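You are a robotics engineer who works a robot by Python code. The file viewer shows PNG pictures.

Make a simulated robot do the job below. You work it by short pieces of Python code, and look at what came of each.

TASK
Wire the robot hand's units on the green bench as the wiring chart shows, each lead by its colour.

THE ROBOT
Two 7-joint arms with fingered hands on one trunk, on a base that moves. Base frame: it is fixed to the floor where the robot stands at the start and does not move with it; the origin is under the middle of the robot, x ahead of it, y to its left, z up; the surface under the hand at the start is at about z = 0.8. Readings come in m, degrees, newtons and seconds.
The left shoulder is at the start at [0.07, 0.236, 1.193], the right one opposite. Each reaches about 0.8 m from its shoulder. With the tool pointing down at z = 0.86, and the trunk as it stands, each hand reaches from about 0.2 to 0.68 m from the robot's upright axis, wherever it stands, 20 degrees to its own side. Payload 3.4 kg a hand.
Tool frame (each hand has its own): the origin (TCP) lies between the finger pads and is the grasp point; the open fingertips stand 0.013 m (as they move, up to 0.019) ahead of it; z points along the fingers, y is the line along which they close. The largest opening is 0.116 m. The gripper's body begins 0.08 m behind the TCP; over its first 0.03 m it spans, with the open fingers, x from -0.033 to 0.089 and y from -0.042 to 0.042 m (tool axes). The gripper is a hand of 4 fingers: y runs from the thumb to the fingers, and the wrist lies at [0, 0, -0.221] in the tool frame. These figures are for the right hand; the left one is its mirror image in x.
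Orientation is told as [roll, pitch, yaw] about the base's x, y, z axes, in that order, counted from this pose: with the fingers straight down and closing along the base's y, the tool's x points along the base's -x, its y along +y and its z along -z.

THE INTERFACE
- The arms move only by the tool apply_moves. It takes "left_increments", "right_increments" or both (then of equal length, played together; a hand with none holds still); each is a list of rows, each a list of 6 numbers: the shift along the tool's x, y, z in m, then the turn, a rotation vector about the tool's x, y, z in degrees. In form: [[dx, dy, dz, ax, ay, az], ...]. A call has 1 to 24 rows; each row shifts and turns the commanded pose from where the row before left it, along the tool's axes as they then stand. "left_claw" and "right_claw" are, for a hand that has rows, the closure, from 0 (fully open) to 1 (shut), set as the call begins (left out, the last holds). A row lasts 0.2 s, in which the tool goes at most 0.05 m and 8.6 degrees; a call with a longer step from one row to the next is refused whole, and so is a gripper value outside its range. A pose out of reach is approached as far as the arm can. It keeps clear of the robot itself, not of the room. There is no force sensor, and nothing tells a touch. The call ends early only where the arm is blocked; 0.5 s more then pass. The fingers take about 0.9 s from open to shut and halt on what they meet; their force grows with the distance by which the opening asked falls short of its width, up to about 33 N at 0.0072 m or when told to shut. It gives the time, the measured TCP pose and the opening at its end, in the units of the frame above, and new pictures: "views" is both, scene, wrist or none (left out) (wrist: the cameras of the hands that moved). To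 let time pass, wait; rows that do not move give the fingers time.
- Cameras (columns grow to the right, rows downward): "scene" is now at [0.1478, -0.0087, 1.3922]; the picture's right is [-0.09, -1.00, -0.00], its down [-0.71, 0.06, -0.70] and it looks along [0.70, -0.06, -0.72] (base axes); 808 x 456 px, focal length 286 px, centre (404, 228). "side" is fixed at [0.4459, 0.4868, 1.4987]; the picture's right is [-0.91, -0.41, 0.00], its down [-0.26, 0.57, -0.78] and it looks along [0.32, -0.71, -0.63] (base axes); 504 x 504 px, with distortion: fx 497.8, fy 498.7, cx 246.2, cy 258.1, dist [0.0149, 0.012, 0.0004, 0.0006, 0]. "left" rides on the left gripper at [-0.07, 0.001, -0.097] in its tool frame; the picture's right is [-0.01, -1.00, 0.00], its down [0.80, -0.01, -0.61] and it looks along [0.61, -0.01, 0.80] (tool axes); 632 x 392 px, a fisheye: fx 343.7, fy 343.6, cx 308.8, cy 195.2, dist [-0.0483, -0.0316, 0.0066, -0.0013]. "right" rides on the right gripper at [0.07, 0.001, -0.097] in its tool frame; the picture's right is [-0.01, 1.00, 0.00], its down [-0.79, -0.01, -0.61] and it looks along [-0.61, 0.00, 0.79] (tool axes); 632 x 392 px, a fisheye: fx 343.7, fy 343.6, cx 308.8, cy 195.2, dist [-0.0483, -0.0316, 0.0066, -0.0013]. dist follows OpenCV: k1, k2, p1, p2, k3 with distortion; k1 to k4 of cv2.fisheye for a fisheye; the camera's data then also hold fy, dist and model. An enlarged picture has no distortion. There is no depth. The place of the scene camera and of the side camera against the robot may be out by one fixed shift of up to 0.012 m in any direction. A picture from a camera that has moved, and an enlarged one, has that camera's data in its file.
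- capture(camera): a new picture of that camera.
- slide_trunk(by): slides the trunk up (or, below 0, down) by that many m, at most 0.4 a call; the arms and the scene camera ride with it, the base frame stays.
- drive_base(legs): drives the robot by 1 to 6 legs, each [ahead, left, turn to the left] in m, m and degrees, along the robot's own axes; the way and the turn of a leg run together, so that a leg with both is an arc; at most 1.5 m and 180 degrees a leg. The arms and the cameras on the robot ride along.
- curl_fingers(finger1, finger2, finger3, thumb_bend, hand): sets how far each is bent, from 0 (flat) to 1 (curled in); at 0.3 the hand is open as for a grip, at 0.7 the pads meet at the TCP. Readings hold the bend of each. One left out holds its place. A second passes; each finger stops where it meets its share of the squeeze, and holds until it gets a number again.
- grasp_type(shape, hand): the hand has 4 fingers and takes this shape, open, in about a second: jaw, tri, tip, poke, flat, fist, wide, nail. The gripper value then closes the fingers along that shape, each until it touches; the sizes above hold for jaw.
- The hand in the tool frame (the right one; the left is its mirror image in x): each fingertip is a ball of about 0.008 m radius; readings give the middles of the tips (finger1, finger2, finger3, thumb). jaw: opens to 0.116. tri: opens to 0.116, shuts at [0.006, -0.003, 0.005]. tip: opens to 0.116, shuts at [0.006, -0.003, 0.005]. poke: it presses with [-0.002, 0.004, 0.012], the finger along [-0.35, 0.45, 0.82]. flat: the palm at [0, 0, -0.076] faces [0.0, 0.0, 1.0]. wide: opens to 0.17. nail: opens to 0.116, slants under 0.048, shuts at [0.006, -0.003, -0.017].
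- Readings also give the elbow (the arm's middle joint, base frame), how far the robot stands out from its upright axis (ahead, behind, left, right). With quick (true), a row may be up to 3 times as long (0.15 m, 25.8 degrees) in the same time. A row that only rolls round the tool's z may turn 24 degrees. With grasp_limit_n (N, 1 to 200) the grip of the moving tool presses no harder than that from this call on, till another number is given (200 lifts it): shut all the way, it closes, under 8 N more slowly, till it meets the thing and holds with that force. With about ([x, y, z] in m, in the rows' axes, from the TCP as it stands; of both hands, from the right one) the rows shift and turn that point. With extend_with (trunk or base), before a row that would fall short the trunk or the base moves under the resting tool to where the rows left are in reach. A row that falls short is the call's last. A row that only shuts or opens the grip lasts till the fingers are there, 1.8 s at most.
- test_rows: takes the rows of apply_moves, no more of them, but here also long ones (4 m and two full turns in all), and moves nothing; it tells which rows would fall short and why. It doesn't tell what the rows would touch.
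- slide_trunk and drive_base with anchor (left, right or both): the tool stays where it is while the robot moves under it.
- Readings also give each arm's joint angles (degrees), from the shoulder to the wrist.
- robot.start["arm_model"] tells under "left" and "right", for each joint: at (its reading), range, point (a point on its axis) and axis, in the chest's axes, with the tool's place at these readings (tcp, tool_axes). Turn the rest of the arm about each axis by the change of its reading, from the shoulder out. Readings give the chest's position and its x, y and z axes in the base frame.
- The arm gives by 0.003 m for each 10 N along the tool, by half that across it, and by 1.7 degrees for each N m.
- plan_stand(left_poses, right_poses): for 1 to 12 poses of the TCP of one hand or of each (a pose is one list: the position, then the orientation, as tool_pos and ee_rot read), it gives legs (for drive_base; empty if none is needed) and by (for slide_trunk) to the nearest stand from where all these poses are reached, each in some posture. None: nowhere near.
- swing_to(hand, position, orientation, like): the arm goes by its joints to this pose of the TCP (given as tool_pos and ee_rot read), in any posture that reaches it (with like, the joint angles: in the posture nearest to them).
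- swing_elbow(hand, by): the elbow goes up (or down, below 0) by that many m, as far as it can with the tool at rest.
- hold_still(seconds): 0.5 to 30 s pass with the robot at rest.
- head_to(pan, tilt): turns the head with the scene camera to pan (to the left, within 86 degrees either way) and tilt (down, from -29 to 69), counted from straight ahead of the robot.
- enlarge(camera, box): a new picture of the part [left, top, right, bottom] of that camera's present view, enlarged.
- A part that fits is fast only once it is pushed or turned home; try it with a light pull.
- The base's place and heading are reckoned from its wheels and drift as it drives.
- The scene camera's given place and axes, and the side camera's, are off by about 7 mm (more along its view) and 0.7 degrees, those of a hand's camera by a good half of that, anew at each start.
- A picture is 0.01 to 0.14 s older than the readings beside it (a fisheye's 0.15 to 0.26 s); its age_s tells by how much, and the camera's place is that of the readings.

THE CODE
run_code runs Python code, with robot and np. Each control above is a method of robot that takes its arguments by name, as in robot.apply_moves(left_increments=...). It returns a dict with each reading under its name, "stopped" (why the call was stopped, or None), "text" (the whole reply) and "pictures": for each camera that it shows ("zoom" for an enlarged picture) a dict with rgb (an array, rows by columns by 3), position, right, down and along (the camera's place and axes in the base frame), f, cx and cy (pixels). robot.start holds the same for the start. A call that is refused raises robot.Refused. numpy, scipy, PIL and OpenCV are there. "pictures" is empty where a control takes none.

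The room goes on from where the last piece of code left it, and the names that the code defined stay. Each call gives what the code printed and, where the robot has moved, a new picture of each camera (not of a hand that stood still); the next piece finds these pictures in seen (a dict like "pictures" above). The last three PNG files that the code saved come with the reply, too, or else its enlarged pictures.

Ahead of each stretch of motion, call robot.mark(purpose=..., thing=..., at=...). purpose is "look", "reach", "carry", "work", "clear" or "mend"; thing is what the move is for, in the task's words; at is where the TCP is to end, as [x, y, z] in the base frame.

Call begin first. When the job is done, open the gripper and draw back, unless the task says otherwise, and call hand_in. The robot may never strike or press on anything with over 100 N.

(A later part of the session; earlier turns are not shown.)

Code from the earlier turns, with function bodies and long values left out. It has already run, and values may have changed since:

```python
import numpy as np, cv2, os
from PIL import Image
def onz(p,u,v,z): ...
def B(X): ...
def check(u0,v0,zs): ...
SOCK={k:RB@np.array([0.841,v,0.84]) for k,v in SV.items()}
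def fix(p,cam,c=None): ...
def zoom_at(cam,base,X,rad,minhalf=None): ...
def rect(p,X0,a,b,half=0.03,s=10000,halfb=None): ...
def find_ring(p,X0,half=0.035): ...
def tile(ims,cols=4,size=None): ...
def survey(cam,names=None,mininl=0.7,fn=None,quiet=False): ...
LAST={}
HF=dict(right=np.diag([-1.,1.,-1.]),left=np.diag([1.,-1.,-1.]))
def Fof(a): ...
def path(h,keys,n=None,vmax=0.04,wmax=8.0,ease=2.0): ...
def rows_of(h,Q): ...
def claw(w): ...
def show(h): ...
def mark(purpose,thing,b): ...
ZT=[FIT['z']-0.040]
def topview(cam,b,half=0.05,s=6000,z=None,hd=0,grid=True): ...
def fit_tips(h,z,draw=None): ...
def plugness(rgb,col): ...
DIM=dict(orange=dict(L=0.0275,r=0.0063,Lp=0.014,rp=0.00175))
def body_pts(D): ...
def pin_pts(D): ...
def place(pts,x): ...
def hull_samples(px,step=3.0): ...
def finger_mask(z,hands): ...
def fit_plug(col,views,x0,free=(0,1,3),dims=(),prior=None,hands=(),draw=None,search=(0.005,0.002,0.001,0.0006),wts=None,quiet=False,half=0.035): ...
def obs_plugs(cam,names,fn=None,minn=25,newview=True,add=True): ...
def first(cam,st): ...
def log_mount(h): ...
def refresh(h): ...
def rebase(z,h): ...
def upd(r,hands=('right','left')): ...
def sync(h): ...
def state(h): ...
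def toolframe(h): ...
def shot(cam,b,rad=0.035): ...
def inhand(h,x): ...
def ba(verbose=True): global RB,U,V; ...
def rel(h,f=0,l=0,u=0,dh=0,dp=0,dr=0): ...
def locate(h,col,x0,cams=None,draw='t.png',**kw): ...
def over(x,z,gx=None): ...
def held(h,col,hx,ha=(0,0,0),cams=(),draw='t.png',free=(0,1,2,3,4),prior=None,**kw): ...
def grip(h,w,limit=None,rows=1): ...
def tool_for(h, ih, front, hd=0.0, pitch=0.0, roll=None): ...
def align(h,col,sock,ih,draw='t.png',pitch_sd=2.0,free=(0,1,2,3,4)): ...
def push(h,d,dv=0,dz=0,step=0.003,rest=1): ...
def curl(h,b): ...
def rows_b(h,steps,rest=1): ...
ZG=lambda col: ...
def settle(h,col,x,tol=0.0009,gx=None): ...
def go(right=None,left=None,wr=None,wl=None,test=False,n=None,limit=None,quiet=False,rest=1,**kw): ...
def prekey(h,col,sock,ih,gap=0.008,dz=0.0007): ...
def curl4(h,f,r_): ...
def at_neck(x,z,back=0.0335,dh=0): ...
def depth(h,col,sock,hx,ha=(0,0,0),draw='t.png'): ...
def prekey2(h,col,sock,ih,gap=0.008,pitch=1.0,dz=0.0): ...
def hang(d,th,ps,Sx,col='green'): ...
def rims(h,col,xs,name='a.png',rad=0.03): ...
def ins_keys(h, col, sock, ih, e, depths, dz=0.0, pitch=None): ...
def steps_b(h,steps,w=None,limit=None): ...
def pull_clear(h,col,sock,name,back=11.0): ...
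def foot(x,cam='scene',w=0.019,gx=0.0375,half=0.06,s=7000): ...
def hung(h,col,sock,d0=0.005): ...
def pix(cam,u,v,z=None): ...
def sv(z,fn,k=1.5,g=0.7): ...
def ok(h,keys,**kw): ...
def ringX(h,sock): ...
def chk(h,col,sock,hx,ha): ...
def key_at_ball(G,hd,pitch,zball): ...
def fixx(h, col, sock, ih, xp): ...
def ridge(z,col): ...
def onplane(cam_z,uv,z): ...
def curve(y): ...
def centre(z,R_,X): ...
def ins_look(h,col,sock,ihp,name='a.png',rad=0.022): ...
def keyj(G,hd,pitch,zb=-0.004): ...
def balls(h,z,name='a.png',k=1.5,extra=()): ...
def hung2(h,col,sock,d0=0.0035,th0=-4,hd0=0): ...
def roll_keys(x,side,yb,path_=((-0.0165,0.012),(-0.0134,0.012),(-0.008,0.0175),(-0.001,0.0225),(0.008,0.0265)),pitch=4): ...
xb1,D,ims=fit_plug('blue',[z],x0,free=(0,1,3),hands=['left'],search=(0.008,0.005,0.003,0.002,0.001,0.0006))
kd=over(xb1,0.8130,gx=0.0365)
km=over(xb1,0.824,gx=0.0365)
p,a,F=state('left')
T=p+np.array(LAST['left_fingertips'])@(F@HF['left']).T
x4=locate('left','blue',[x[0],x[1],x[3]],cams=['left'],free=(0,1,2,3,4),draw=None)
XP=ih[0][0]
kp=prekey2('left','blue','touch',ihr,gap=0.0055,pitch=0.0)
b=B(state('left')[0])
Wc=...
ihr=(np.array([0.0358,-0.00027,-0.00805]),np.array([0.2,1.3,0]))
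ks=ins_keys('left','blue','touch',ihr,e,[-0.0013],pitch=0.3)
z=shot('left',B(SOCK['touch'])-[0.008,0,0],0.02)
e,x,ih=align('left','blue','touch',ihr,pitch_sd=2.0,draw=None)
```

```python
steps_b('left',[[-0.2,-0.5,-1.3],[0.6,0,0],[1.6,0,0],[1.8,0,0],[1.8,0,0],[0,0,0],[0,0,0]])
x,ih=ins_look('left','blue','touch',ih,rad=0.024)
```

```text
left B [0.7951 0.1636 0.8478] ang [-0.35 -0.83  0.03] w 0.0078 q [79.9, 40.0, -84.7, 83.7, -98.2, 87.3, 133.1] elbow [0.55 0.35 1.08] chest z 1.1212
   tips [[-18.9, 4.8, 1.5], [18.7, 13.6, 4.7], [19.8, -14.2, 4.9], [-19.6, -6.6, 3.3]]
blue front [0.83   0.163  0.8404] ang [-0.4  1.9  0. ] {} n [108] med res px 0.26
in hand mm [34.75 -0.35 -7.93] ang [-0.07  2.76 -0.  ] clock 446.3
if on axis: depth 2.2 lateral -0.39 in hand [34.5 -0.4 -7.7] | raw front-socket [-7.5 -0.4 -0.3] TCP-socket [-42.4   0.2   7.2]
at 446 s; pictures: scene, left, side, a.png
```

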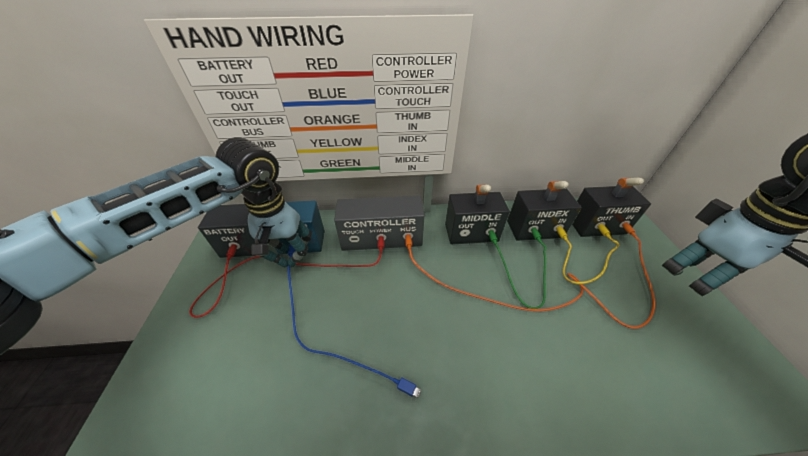

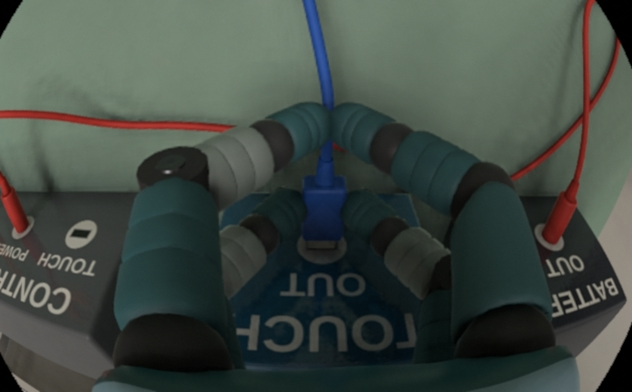

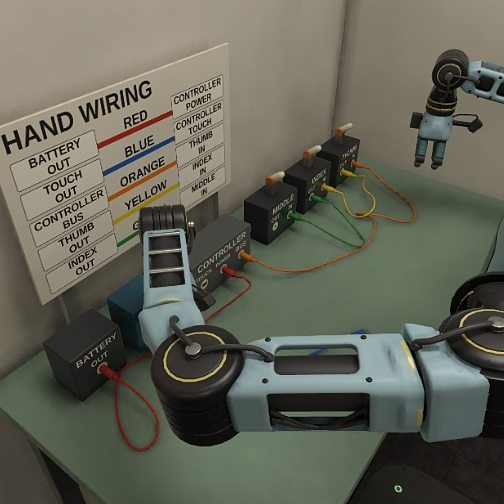

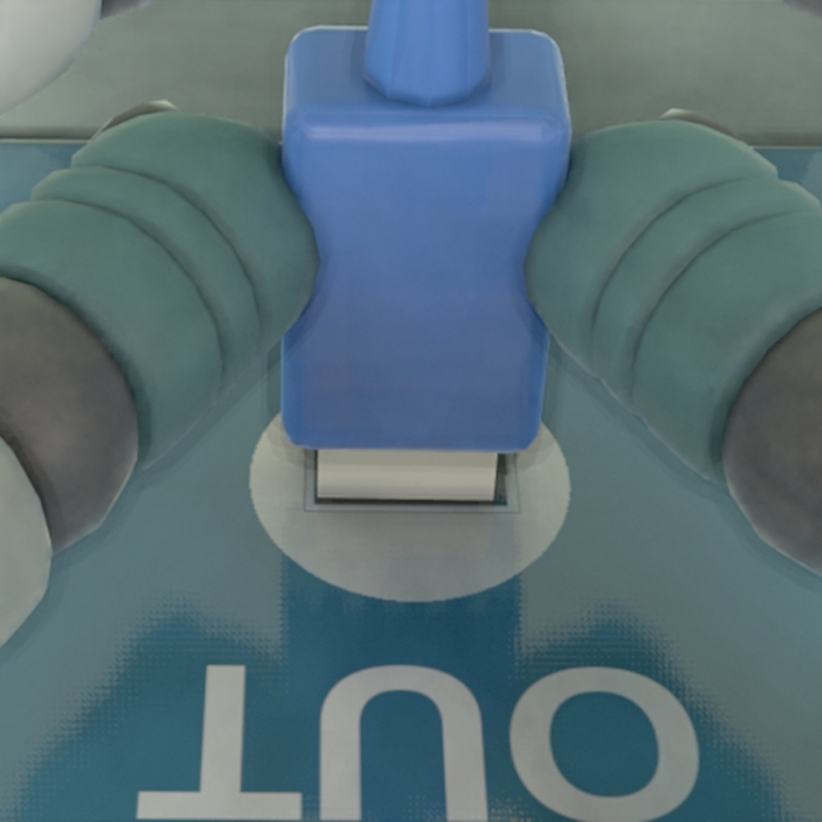

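```python
steps_b('left',[[0.2,0.5,-0.1],[1.4,0,0],[1.5,0,0],[1.5,0,0],[0,0,0],[0,0,0]],limit=12)
x,ih=ins_look('left','blue','touch',ih,rad=0.024)
```

```text
left B [0.7985 0.1631 0.8483] ang [-0.24 -0.71  0.  ] w 0.0078 q [80.0, 39.1, -84.7, 82.0, -98.1, 87.4, 132.3] elbow [0.55 0.35 1.08] chest z 1.1228
   tips [[-18.9, 4.8, 1.5], [18.4, 12.7, 4.9], [19.8, -14.2, 4.9], [-19.5, -7.1, 1.5]]
blue front [0.8331 0.163  0.8406] ang [ 0.2  1.7 -0. ] {} n [102] med res px 0.27
in hand mm [34.53  0.04 -8.12] ang [0.43 2.45 0.  ] clock 447.6
if on axis: depth 4.7 lateral -0.08 in hand [33.9 -0.  -7.5] | raw front-socket [-4.7 -0.  -0.7] TCP-socket [-39.3   0.1   7. ]
at 448 s; pictures: scene, side, a.png
```

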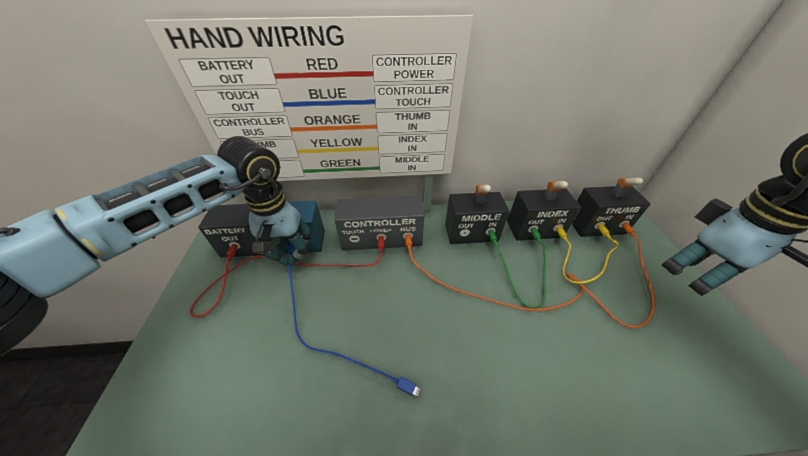

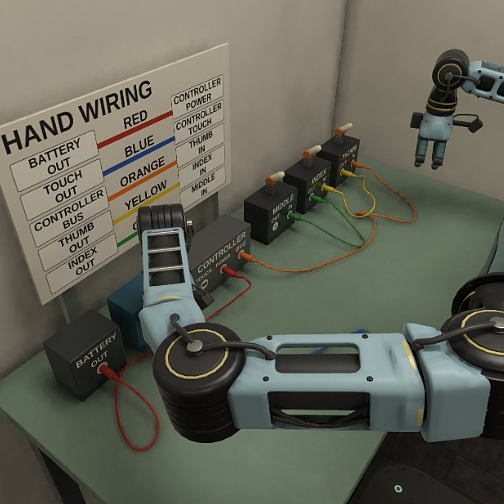

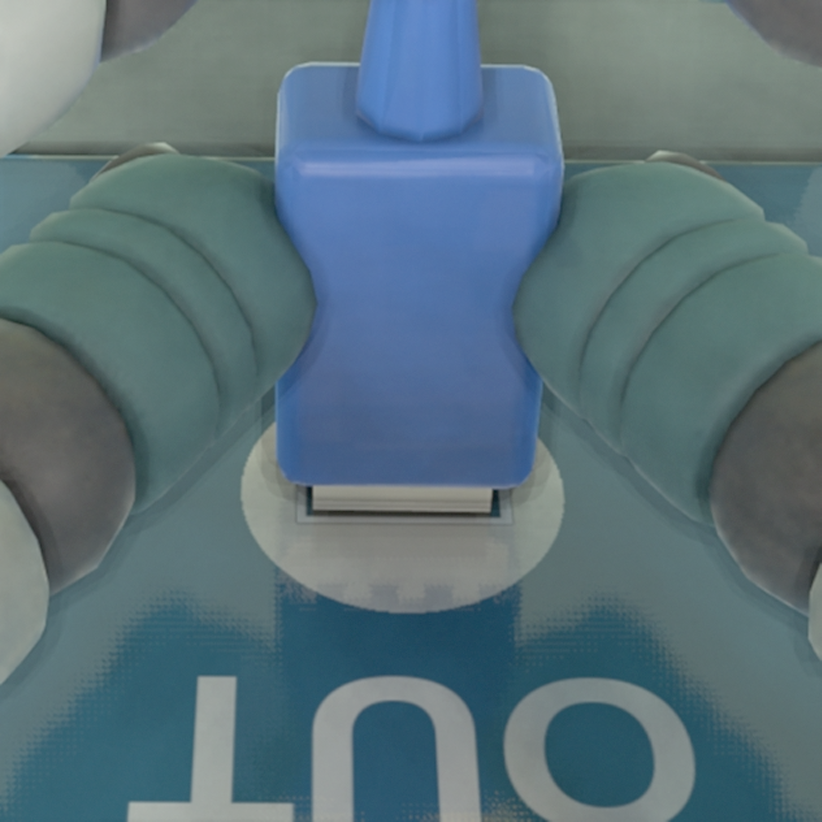

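```python
steps_b('left',[[1.0,0,-0.1],[1.5,0,-0.1],[1.5,0,0],[1.5,0,0],[1.2,0,0],[0,0,0],[0,0,0]],limit=20)
x,ih=ins_look('left','blue','touch',ih,rad=0.024)
```

```text
left B [0.8039 0.1632 0.8485] ang [-0.24 -0.65  0.07] w 0.0078 q [80.1, 38.0, -84.6, 80.0, -98.0, 87.4, 131.4] elbow [0.56 0.34 1.08] chest z 1.1216
   tips [[-18.9, 4.8, 1.5], [18.4, 12.7, 4.9], [19.8, -14.2, 4.9], [-19.5, -7.1, 1.5]]
blue front [0.8384 0.163  0.8408] ang [-0.1  0.3  0.1] {} n [98] med res px 0.42
in hand mm [34.42 -0.04 -8.08] ang [ 0.16  1.   -0.  ] clock 449.1
if on axis: depth 9.5 lateral -0.15 in hand [33.9 -0.1 -7.5] | raw front-socket [ 0.  -0.1 -0.6] TCP-socket [-34.5   0.1   7.1]
at 449 s; pictures: scene, left, side, a.png
```

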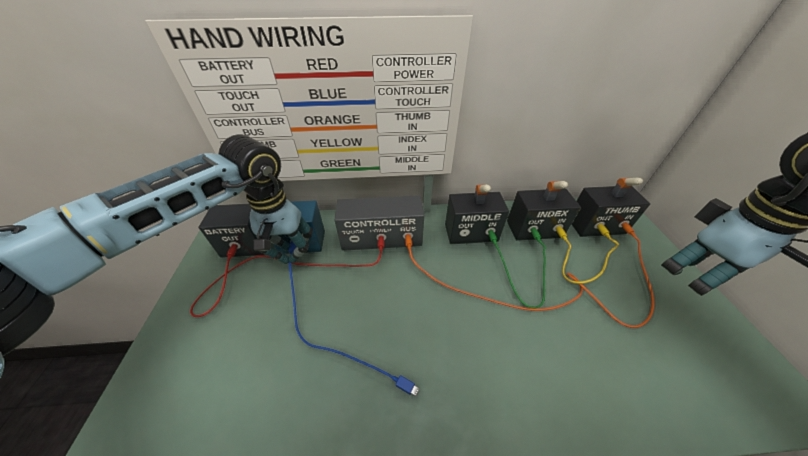

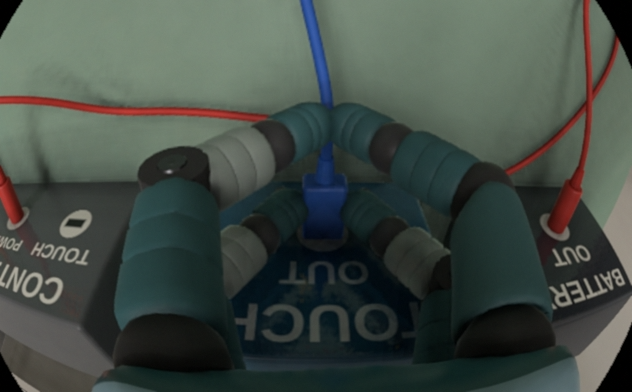

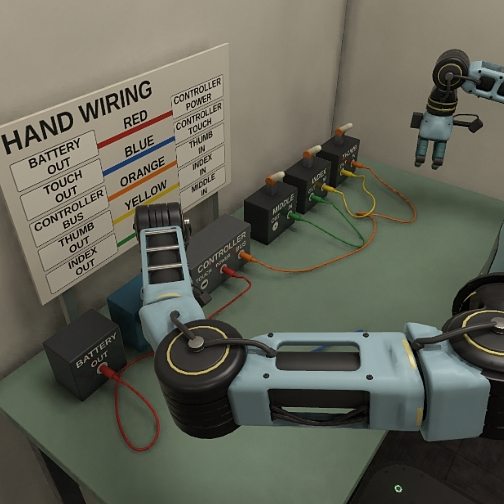

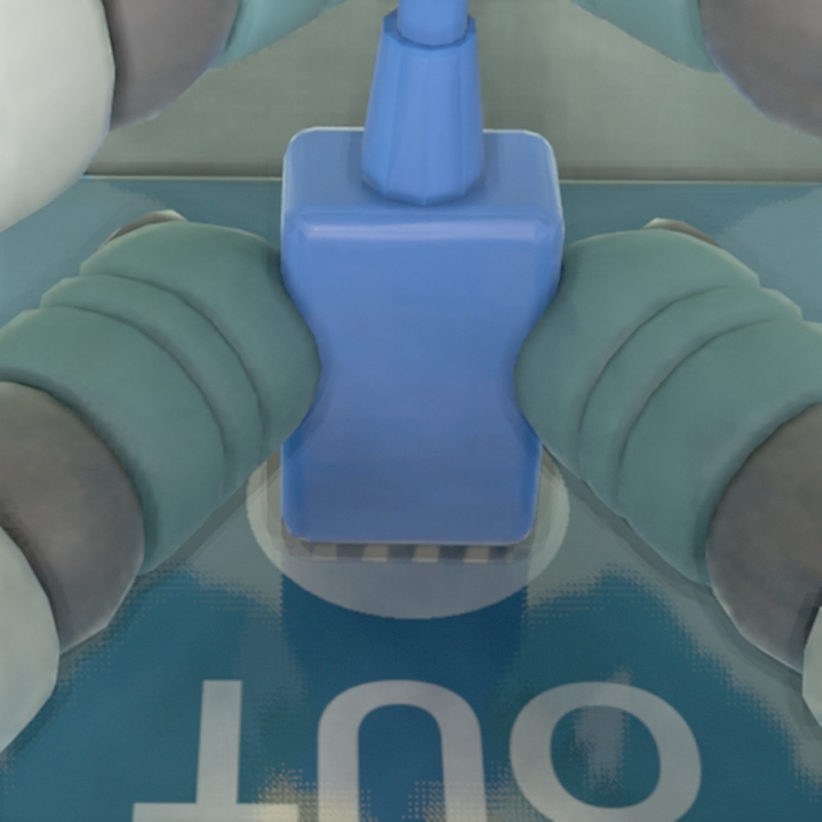

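```python
steps_b('left',[[0.8,0.1,0],[0.8,0,0],[0,0,0],[0,0,0]])
x,ih=ins_look('left','blue','touch',ih,rad=0.024)
```

```text
left B [0.8044 0.1635 0.8477] ang [-0.29 -0.56  0.09] w 0.0078 q [80.1, 37.6, -84.6, 79.3, -97.9, 87.5, 131.0] elbow [0.55 0.34 1.08] chest z 1.1216
   tips [[-18.9, 4.8, 1.5], [18.4, 12.7, 4.9], [19.8, -14.2, 4.9], [-19.5, -7.1, 1.5]]
blue front [0.8381 0.1633 0.8398] ang [-0.1  1.7  0.1] {} n [95] med res px 0.48
in hand mm [33.57 -0.04 -8.3 ] ang [0.24 2.22 0.  ] clock 450.0
if on axis: depth 9.4 lateral -0.08 in hand [33.1 -0.1 -7.8] | raw front-socket [-0.2 -0.  -0.5] TCP-socket [-33.8   0.1   7.5]
at 450 s; pictures: scene, side, a.png
```

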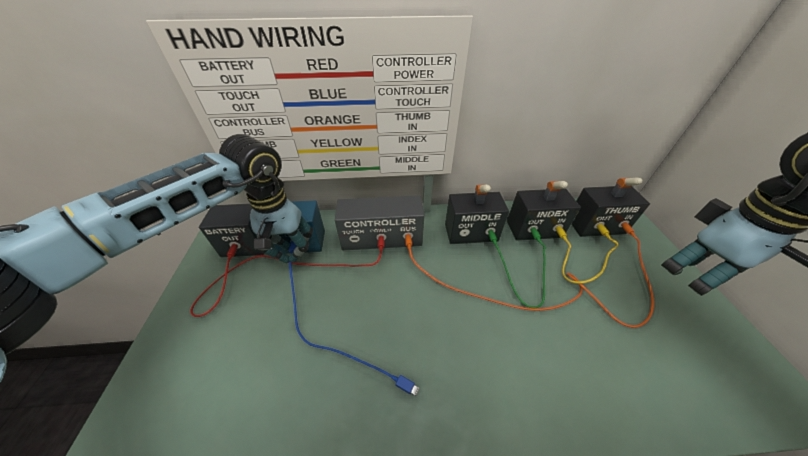

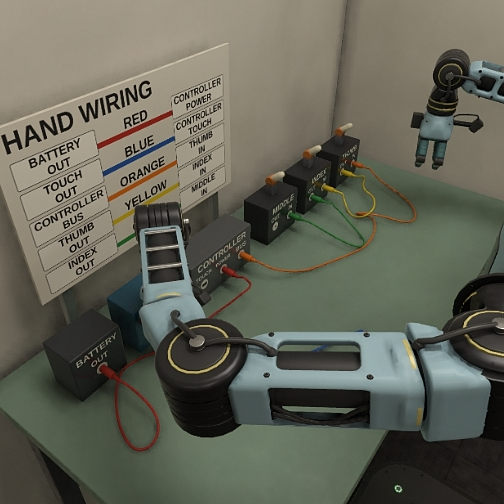

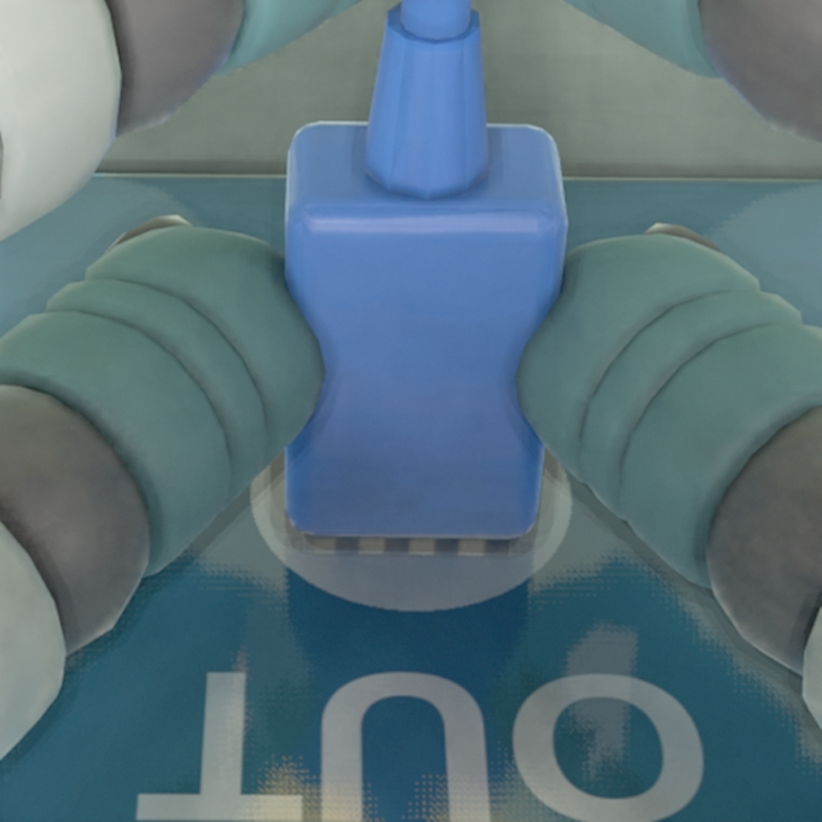

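```python
b=B(state('left')[0]); mark('work','blue plug (light pull)',b+[-0.003,0,0])
steps_b('left',[[-2.0,0,0],[-2.0,0,0],[-1.7,0,0],[-1.3,0,0],[0,0,0]],limit=4)
x,ih=ins_look('left','blue','touch',(ih[0]+[0.0015,0,0],ih[1]),name='b.png',rad=0.024)
mark('clear','blue plug',B(state('left')[0])+[-0.014,0,0.026])
steps_b('left',[[0,0,0],[-0.5,0,0.5],[-3,0,7],[-6,0,12],[-4,0,7],[0,0,0],[0,0,0]],w=0.029)
xx=np.r_[B(SOCK['touch']),0,-1,0]; ihh=inhand('left',xx); depth('left','blue','touch',ihh[0],ihh[1])
z2=shot('scene',[0.53,-0.05,0.808],0.05); sv(z2,'a.png',1.5,0.7)
```

```text
left B [0.8044 0.1634 0.8482] ang [-0.21 -1.08  0.01] w 0.0069 q [81.4, 38.9, -86.4, 81.4, -97.1, 86.3, 132.1] elbow [0.56 0.35 1.09] chest z 1.1209
   tips [[-19.1, 7.6, 2.3], [19.7, 14.2, 5.5], [19.8, -14.2, 4.9], [-18.8, -8.0, 2.7]]
blue front [0.8382 0.1632 0.8405] ang [-0.   1.1  0. ] {} n [112] med res px 0.46
in hand mm [33.6  -0.06 -8.27] ang [ 0.19  2.21 -0.  ] clock 451.3
if on axis: depth 9.4 lateral -0.15 in hand [33.1 -0.1 -7.8] | raw front-socket [-0.1 -0.1 -0.5] TCP-socket [-33.9   0.1   7.1]
left B [0.7899 0.1639 0.8747] ang [-0.16 -1.08  0.01] w 0.0292 q [83.4, 41.9, -85.1, 87.1, -95.7, 89.4, 134.6] elbow [0.55 0.36 1.1 ] chest z 1.122
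   tips [[-18.8, 23.0, 4.2], [19.0, 23.2, 5.2], [18.9, -23.4, 4.4], [-17.1, -22.2, 5.4]]
blue front [0.8374 0.1625 0.8414] ang [ 0.1  2.4 -0. ] {} n [181] med res px 0.29
in hand mm [ 46.79  -1.24 -34.19] ang [ 0.25  3.52 -0.01] clock 453.5
ring r 11.13 inl 0.68; front - face (mm): [array([-0.74, -0.12,  0.  ]), array([-0.73, -0.12,  0.  ])] raw [-1.   -0.13  0.29]
at 454 s; pictures: scene, left, side, b.png, t.png, a.png
```

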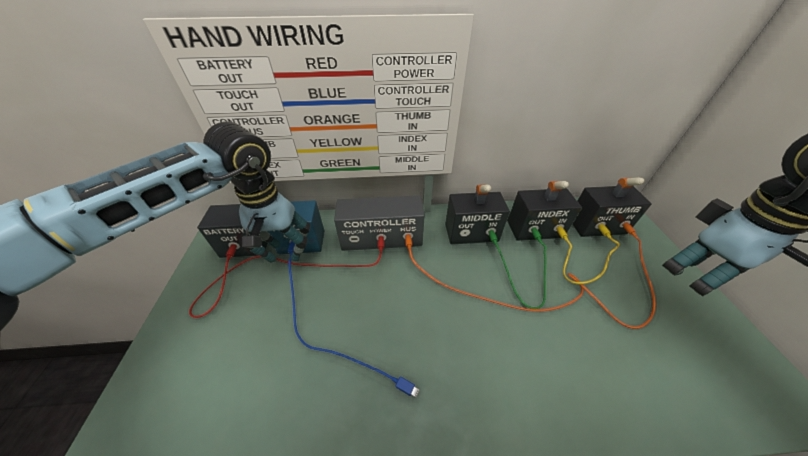

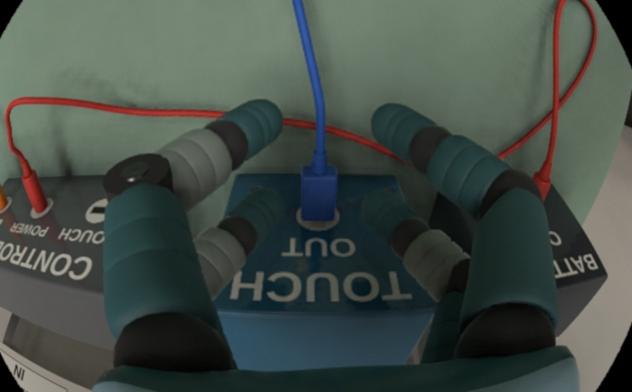

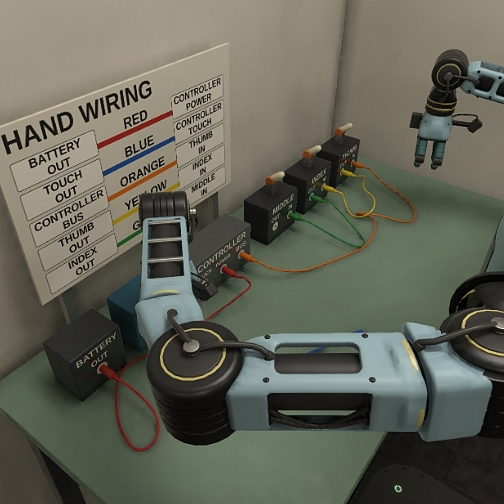

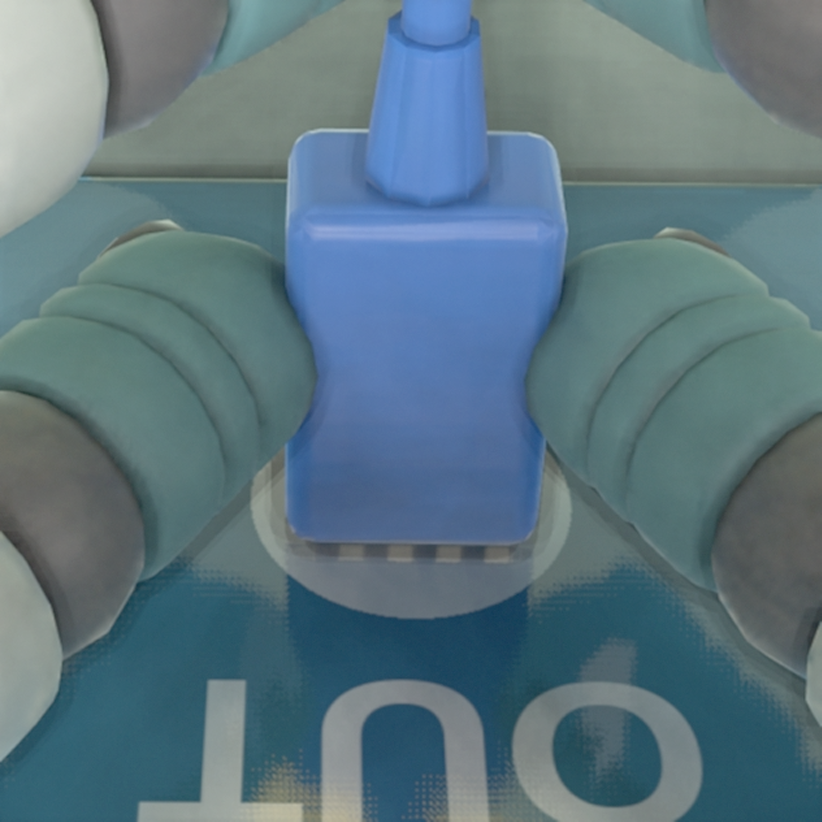

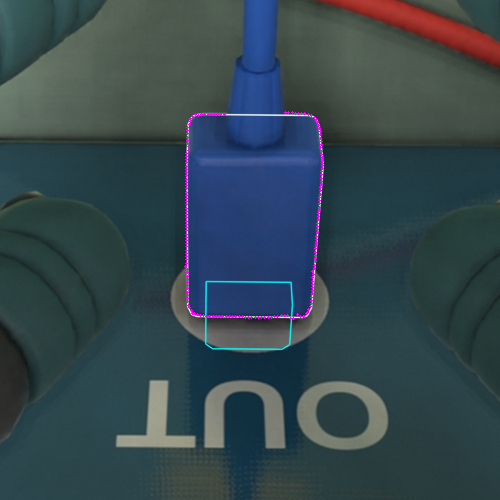

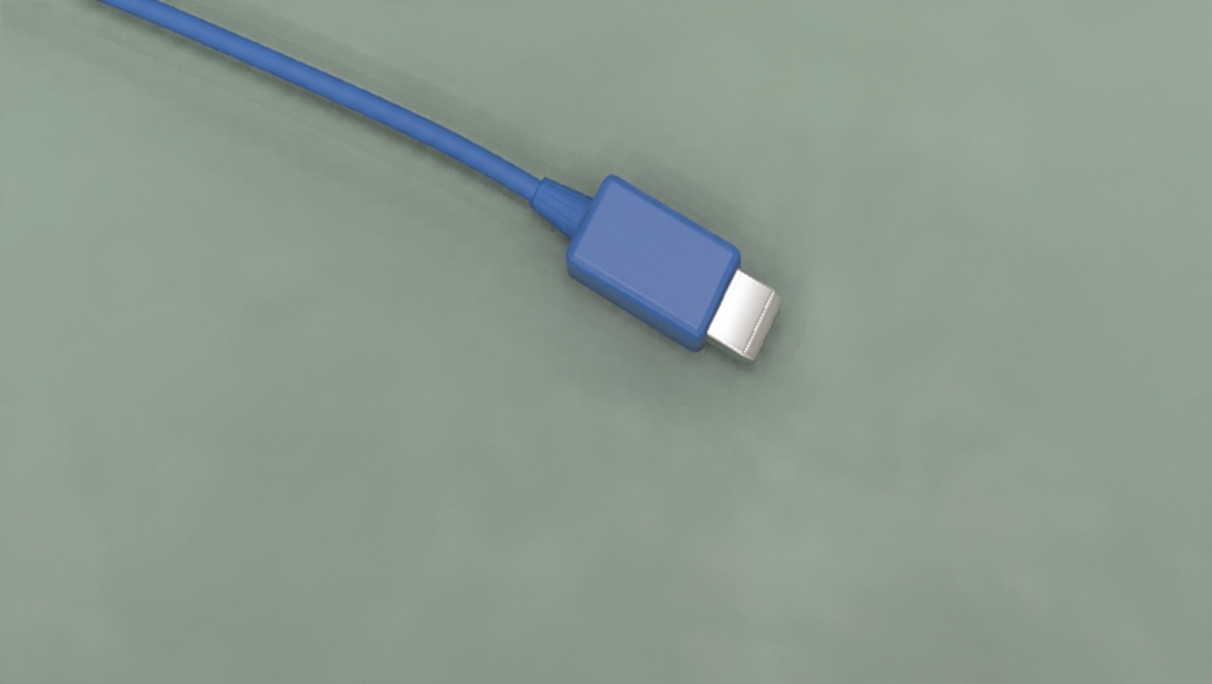

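```python
H_,W_=z2['rgb'].shape[:2]; Xf=onz(z2,722/1.5,300/1.5,ZT[0]+0.0055); Xr=onz(z2,590/1.5,222/1.5,ZT[0]+0.0055); d=B(Xf-Xr); hd=np.degrees(np.arctan2(d[1],d[0])); print(B(Xf),hd)
xb2,D,ims=fit_plug('blue',[z2],np.r_[B(Xf)[:2],ZT[0]+0.0055,hd,0,0],free=(0,1,3),search=(0.006,0.003,0.002,0.001,0.0006),draw='t.png')
kh=over(xb2,0.836,gx=0.0375); kd=over(xb2,0.8128,gx=0.0375); print(np.round(kh,4))
W3=[[0.73,0.125,0.885,-30,0,0],[0.60,0.02,0.875,-100,0,0],kh+[0,0]]
print(ok('left',W3+[kd+[1,0]]))
```

```text
[ 0.5357 -0.0703  0.8062] -122.62163430934393
blue front [ 0.5354 -0.0699  0.8062] ang [-123.3    0.     0. ] {} n [109] med res px 0.70
[   0.5559   -0.0385    0.836  -123.2536]
True
at 454 s; pictures: scene, side, t.png
```

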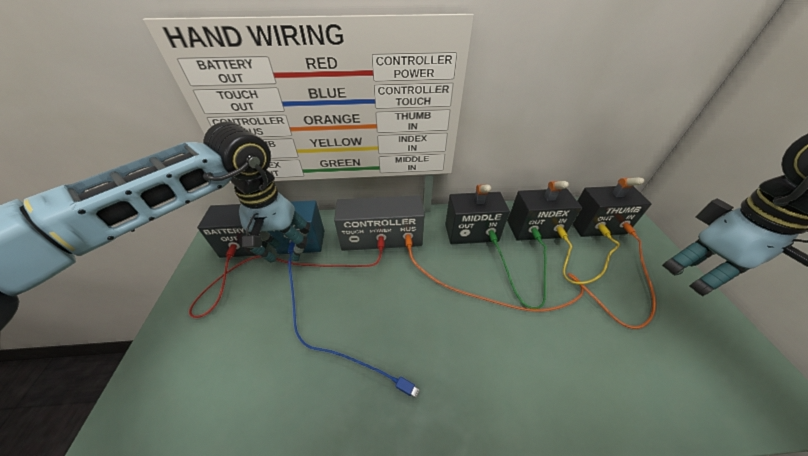

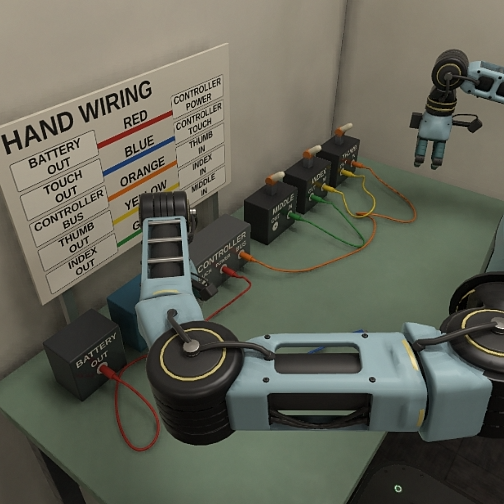

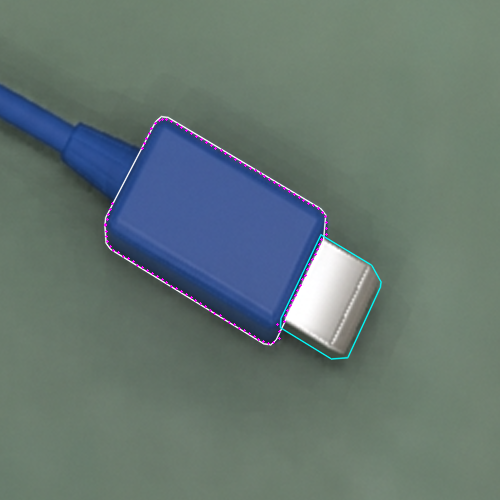

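```python
mark('reach','blue plug (second end)',kd)
go(left=W3,rest=2)
x=locate('left','blue',[xb2[0],xb2[1],xb2[3]],cams=['left'],free=(0,1,3)); ih=inhand('left',x); print((ih[0]*1000).round(2),ih[1].round(1))
zs=[shot(c,B(SOCK['touch'])-[0.012,0,0],0.03) for c in ('scene','side')]
Image.fromarray(np.hstack([cv2.resize(sv(z,None,1,0.6),(int(700*z['rgb'].shape[1]/z['rgb'].shape[0]),700),interpolation=cv2.INTER_CUBIC) for z in zs])).save('a.png')
```

```text
left B [ 0.5561 -0.0393  0.8352] ang [-123.02    0.03   -0.07] w 0.0293 q [80.5, 20.1, -94.7, 121.5, -101.9, 87.9, 68.8] elbow [0.59 0.27 1.08] chest z 1.1206
   tips [[-18.8, 23.0, 4.2], [19.0, 23.2, 5.2], [18.9, -23.4, 4.4], [-17.1, -22.2, 5.4]]
blue front [ 0.536  -0.0687  0.8062] ang [-123.1    0.     0. ] {} n [180] med res px 0.37
[ 35.64  -0.79 -28.98] [-0.1 -0.   0.1]
at 458 s; pictures: scene, left, side, t.png, a.png
```

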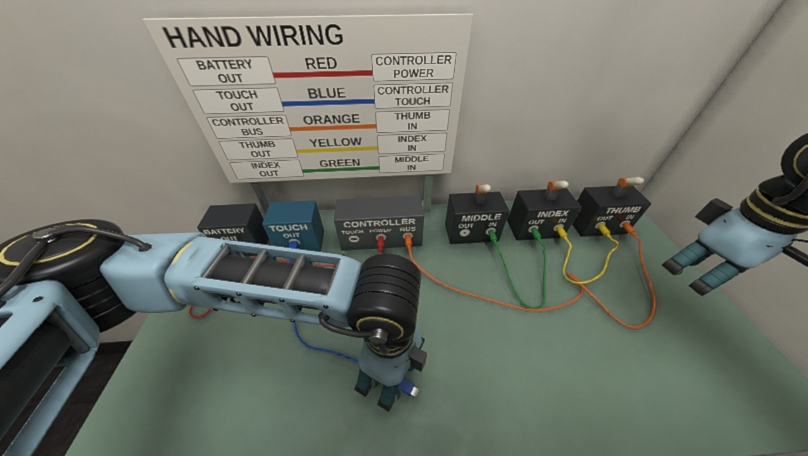

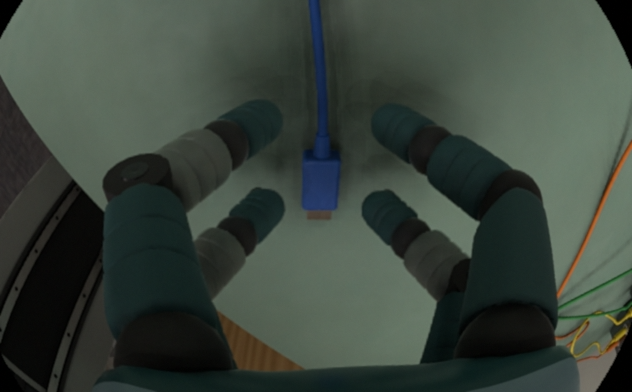

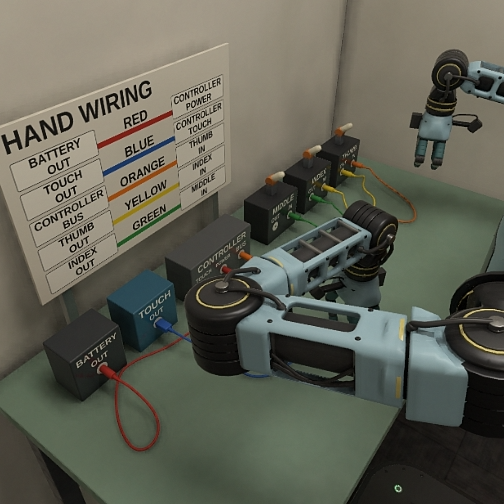

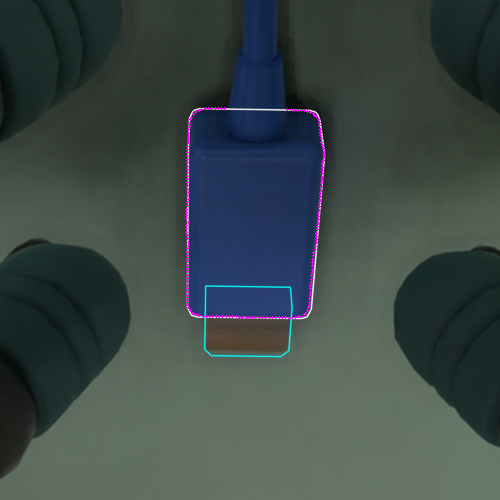

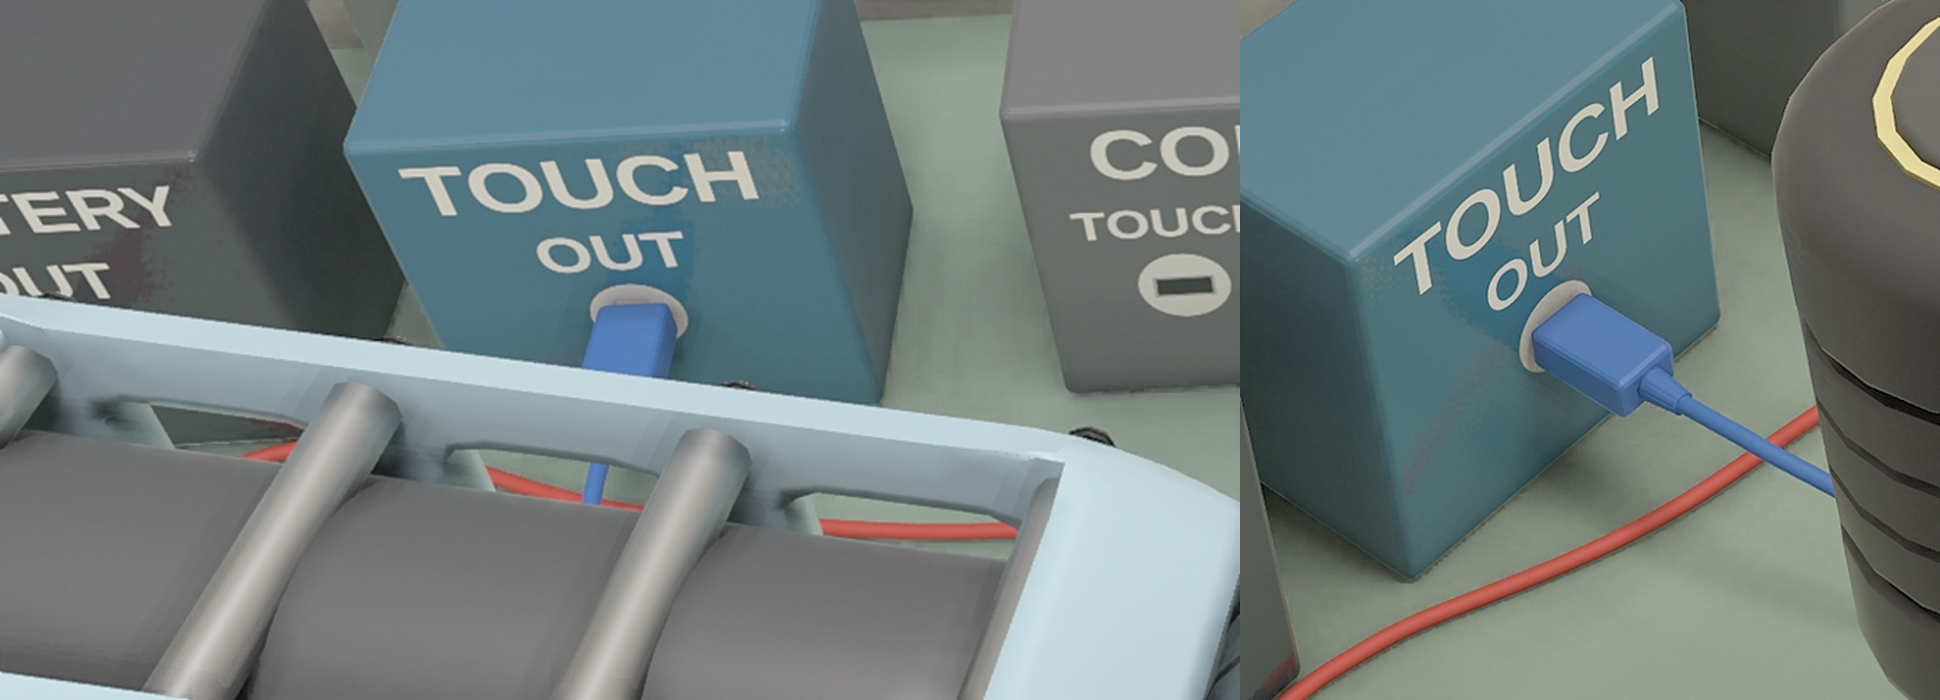

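```python
xb2=x.copy(); kd=over(xb2,0.8126,gx=0.0372); km=over(xb2,0.824,gx=0.0372)
go(left=[km+[0.5,0],kd+[1,0]],wl=0.026,vmax=0.008,rest=2)
x=locate('left','blue',[xb2[0],xb2[1],xb2[3]],cams=['left'],free=(0,1,3)); ih=inhand('left',x); print((ih[0]*1000).round(2),ih[1].round(1))
x4=locate('left','blue',[x[0],x[1],x[3]],cams=['left'],free=(0,1,2,3,4),draw=None); print((inhand('left',x4)[0]*1000).round(2),inhand('left',x4)[1].round(1))
p,a,F=state('left'); T=p+np.array(LAST['left_fingertips'])@(F@HF['left']).T; print([(B(t)-[0,0,ZT[0]]).round(4) for t in T])
```

```text
left B [ 0.5559 -0.0381  0.8139] ang [-123.12    0.89   -0.21] w 0.025 q [78.8, 19.5, -97.5, 120.2, -105.1, 86.7, 68.8] elbow [0.59 0.26 1.07] chest z 1.1206
   tips [[-19.1, 20.5, 4.1], [19.2, 21.0, 5.0], [19.9, -21.5, 5.3], [-18.3, -20.8, 5.7]]
blue front [ 0.5357 -0.0691  0.8062] ang [-123.1    0.     0. ] {} n [171] med res px 0.49
[37.08  0.12 -7.14] [ 0.1 -0.9  0.2]
blue front [ 0.5353 -0.0694  0.8056] ang [-123.5   -0.4    0. ] {} n [172] med res px 0.45
[37.6  -0.01 -7.72] [-0.4 -1.3  0.2]
[array([ 0.5491, -0.0108,  0.0095]), array([ 0.5278, -0.0426,  0.008 ]), array([ 0.563 , -0.0664,  0.0075]), array([ 0.5833, -0.034 ,  0.0077])]
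at 459 s; pictures: scene, left, side, t.png
```

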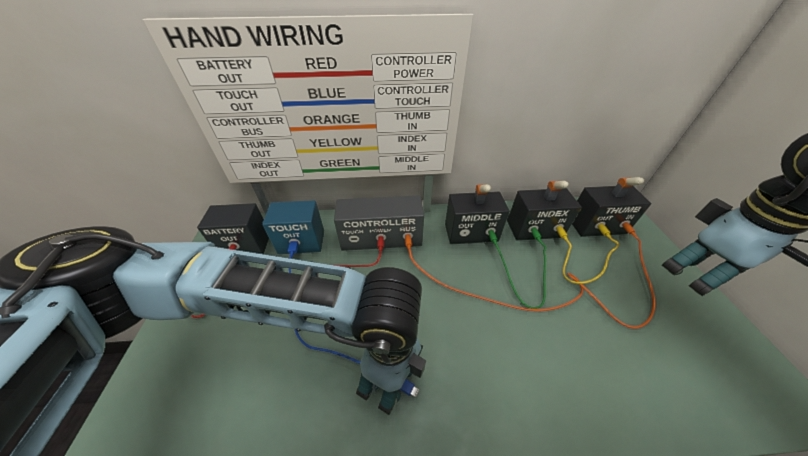

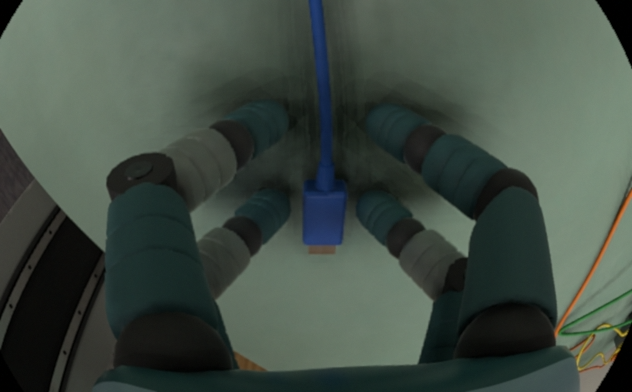

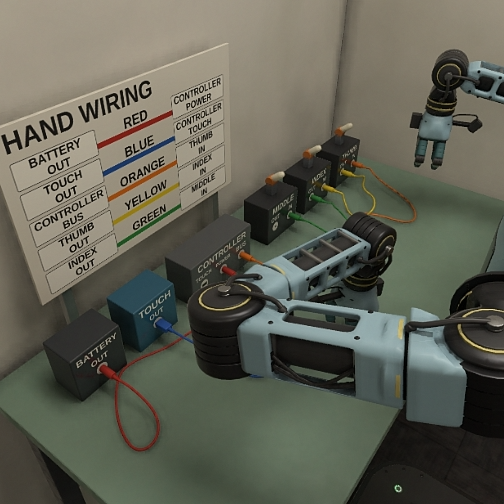

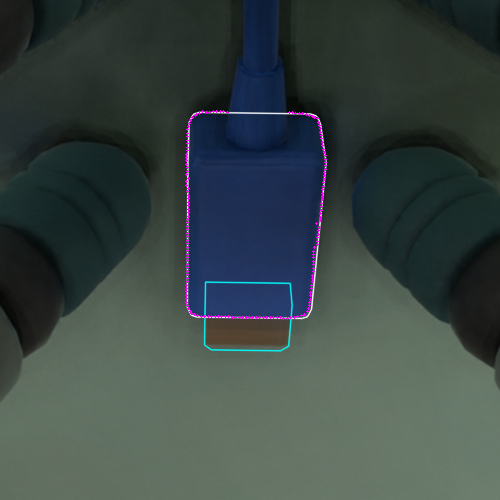

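```python
XP=0.0371
ihr=(np.array([XP,0.0,-0.0079]),np.array([0.1,1.0,0]))
kp=prekey2('left','blue','ctouch',ihr,gap=0.0055,pitch=0.2); kp[2]+=0.0018; print(np.round(kp,4))
b=B(state('left')[0])
Wc=[[b[0]+0.0005,b[1],0.823,-122.5,1,0],[0.578,-0.042,0.833,-85,0.5,0],[0.635,-0.025,0.842,-35,0,0],[0.71,0.012,0.850,-3,-0.5,0],[0.762,0.031,0.851,0,-0.8,0],kp]
if ok('left',Wc,vmax=0.02,wmax=7):
    steps_b('left',[[0,0,-0.3]]+[[0,0,0]]*4,w=0.0055,limit=8)
    mark('carry','blue plug to CONTROLLER TOUCH',kp)
    go(left=Wc,vmax=0.02,wmax=7.5,rest=2)
    zp=shot('left',B(SOCK['ctouch'])-[0.008,0,0],0.02); sv(zp,'a.png',1.5,0.6)
    e,x,ih=align('left','blue','ctouch',ihr,pitch_sd=2.0)
    e2=fixx('left','blue','ctouch',ih,XP-0.0002)
```

```text
[ 0.7857  0.033   0.8496 -0.1    -0.8     0.0014]
left B [ 0.556  -0.0379  0.8135] ang [-123.01    0.9    -0.06] w 0.0119 q [78.8, 19.6, -97.5, 120.3, -105.2, 86.5, 68.8] elbow [0.59 0.26 1.07] chest z 1.1206
   tips [[-19.0, 5.2, 2.2], [19.2, 15.0, 4.2], [18.6, -13.0, 4.8], [-19.9, -9.0, 3.4]]
left B [0.7858 0.0325 0.8491] ang [-0.53 -0.99  0.16] w 0.0121 q [77.9, 21.1, -81.4, 78.3, -102.9, 91.0, 145.5] elbow [0.59 0.27 1.07] chest z 1.1225
   tips [[-19.0, 5.2, 2.2], [19.2, 15.0, 4.2], [18.6, -13.0, 4.8], [-17.6, -10.0, 3.0]]
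blue front [0.8221 0.0302 0.8423] ang [-2.2  4.1  0.2] {} n [103] med res px 0.44
in hand mm [36.21 -1.96 -7.39] ang [-1.66  5.04 -0.03] clock 466.8
ring r 10.825 inl 0.79; seen-map mm plane [0.   0.18 1.56] size [ 2.18  0.31 -0.34]
tip - socket mm: by plane [-6.26 -3.33 -0.37] by size [-8.43 -3.47  1.52] plug heading -2.2 pitch 4.1 roll 0.2
in hand [36.9  -1.93 -8.11] tip - socket [-6.99 -3.39  0.17]
at 467 s; pictures: scene, left, side, a.png, t.png
```

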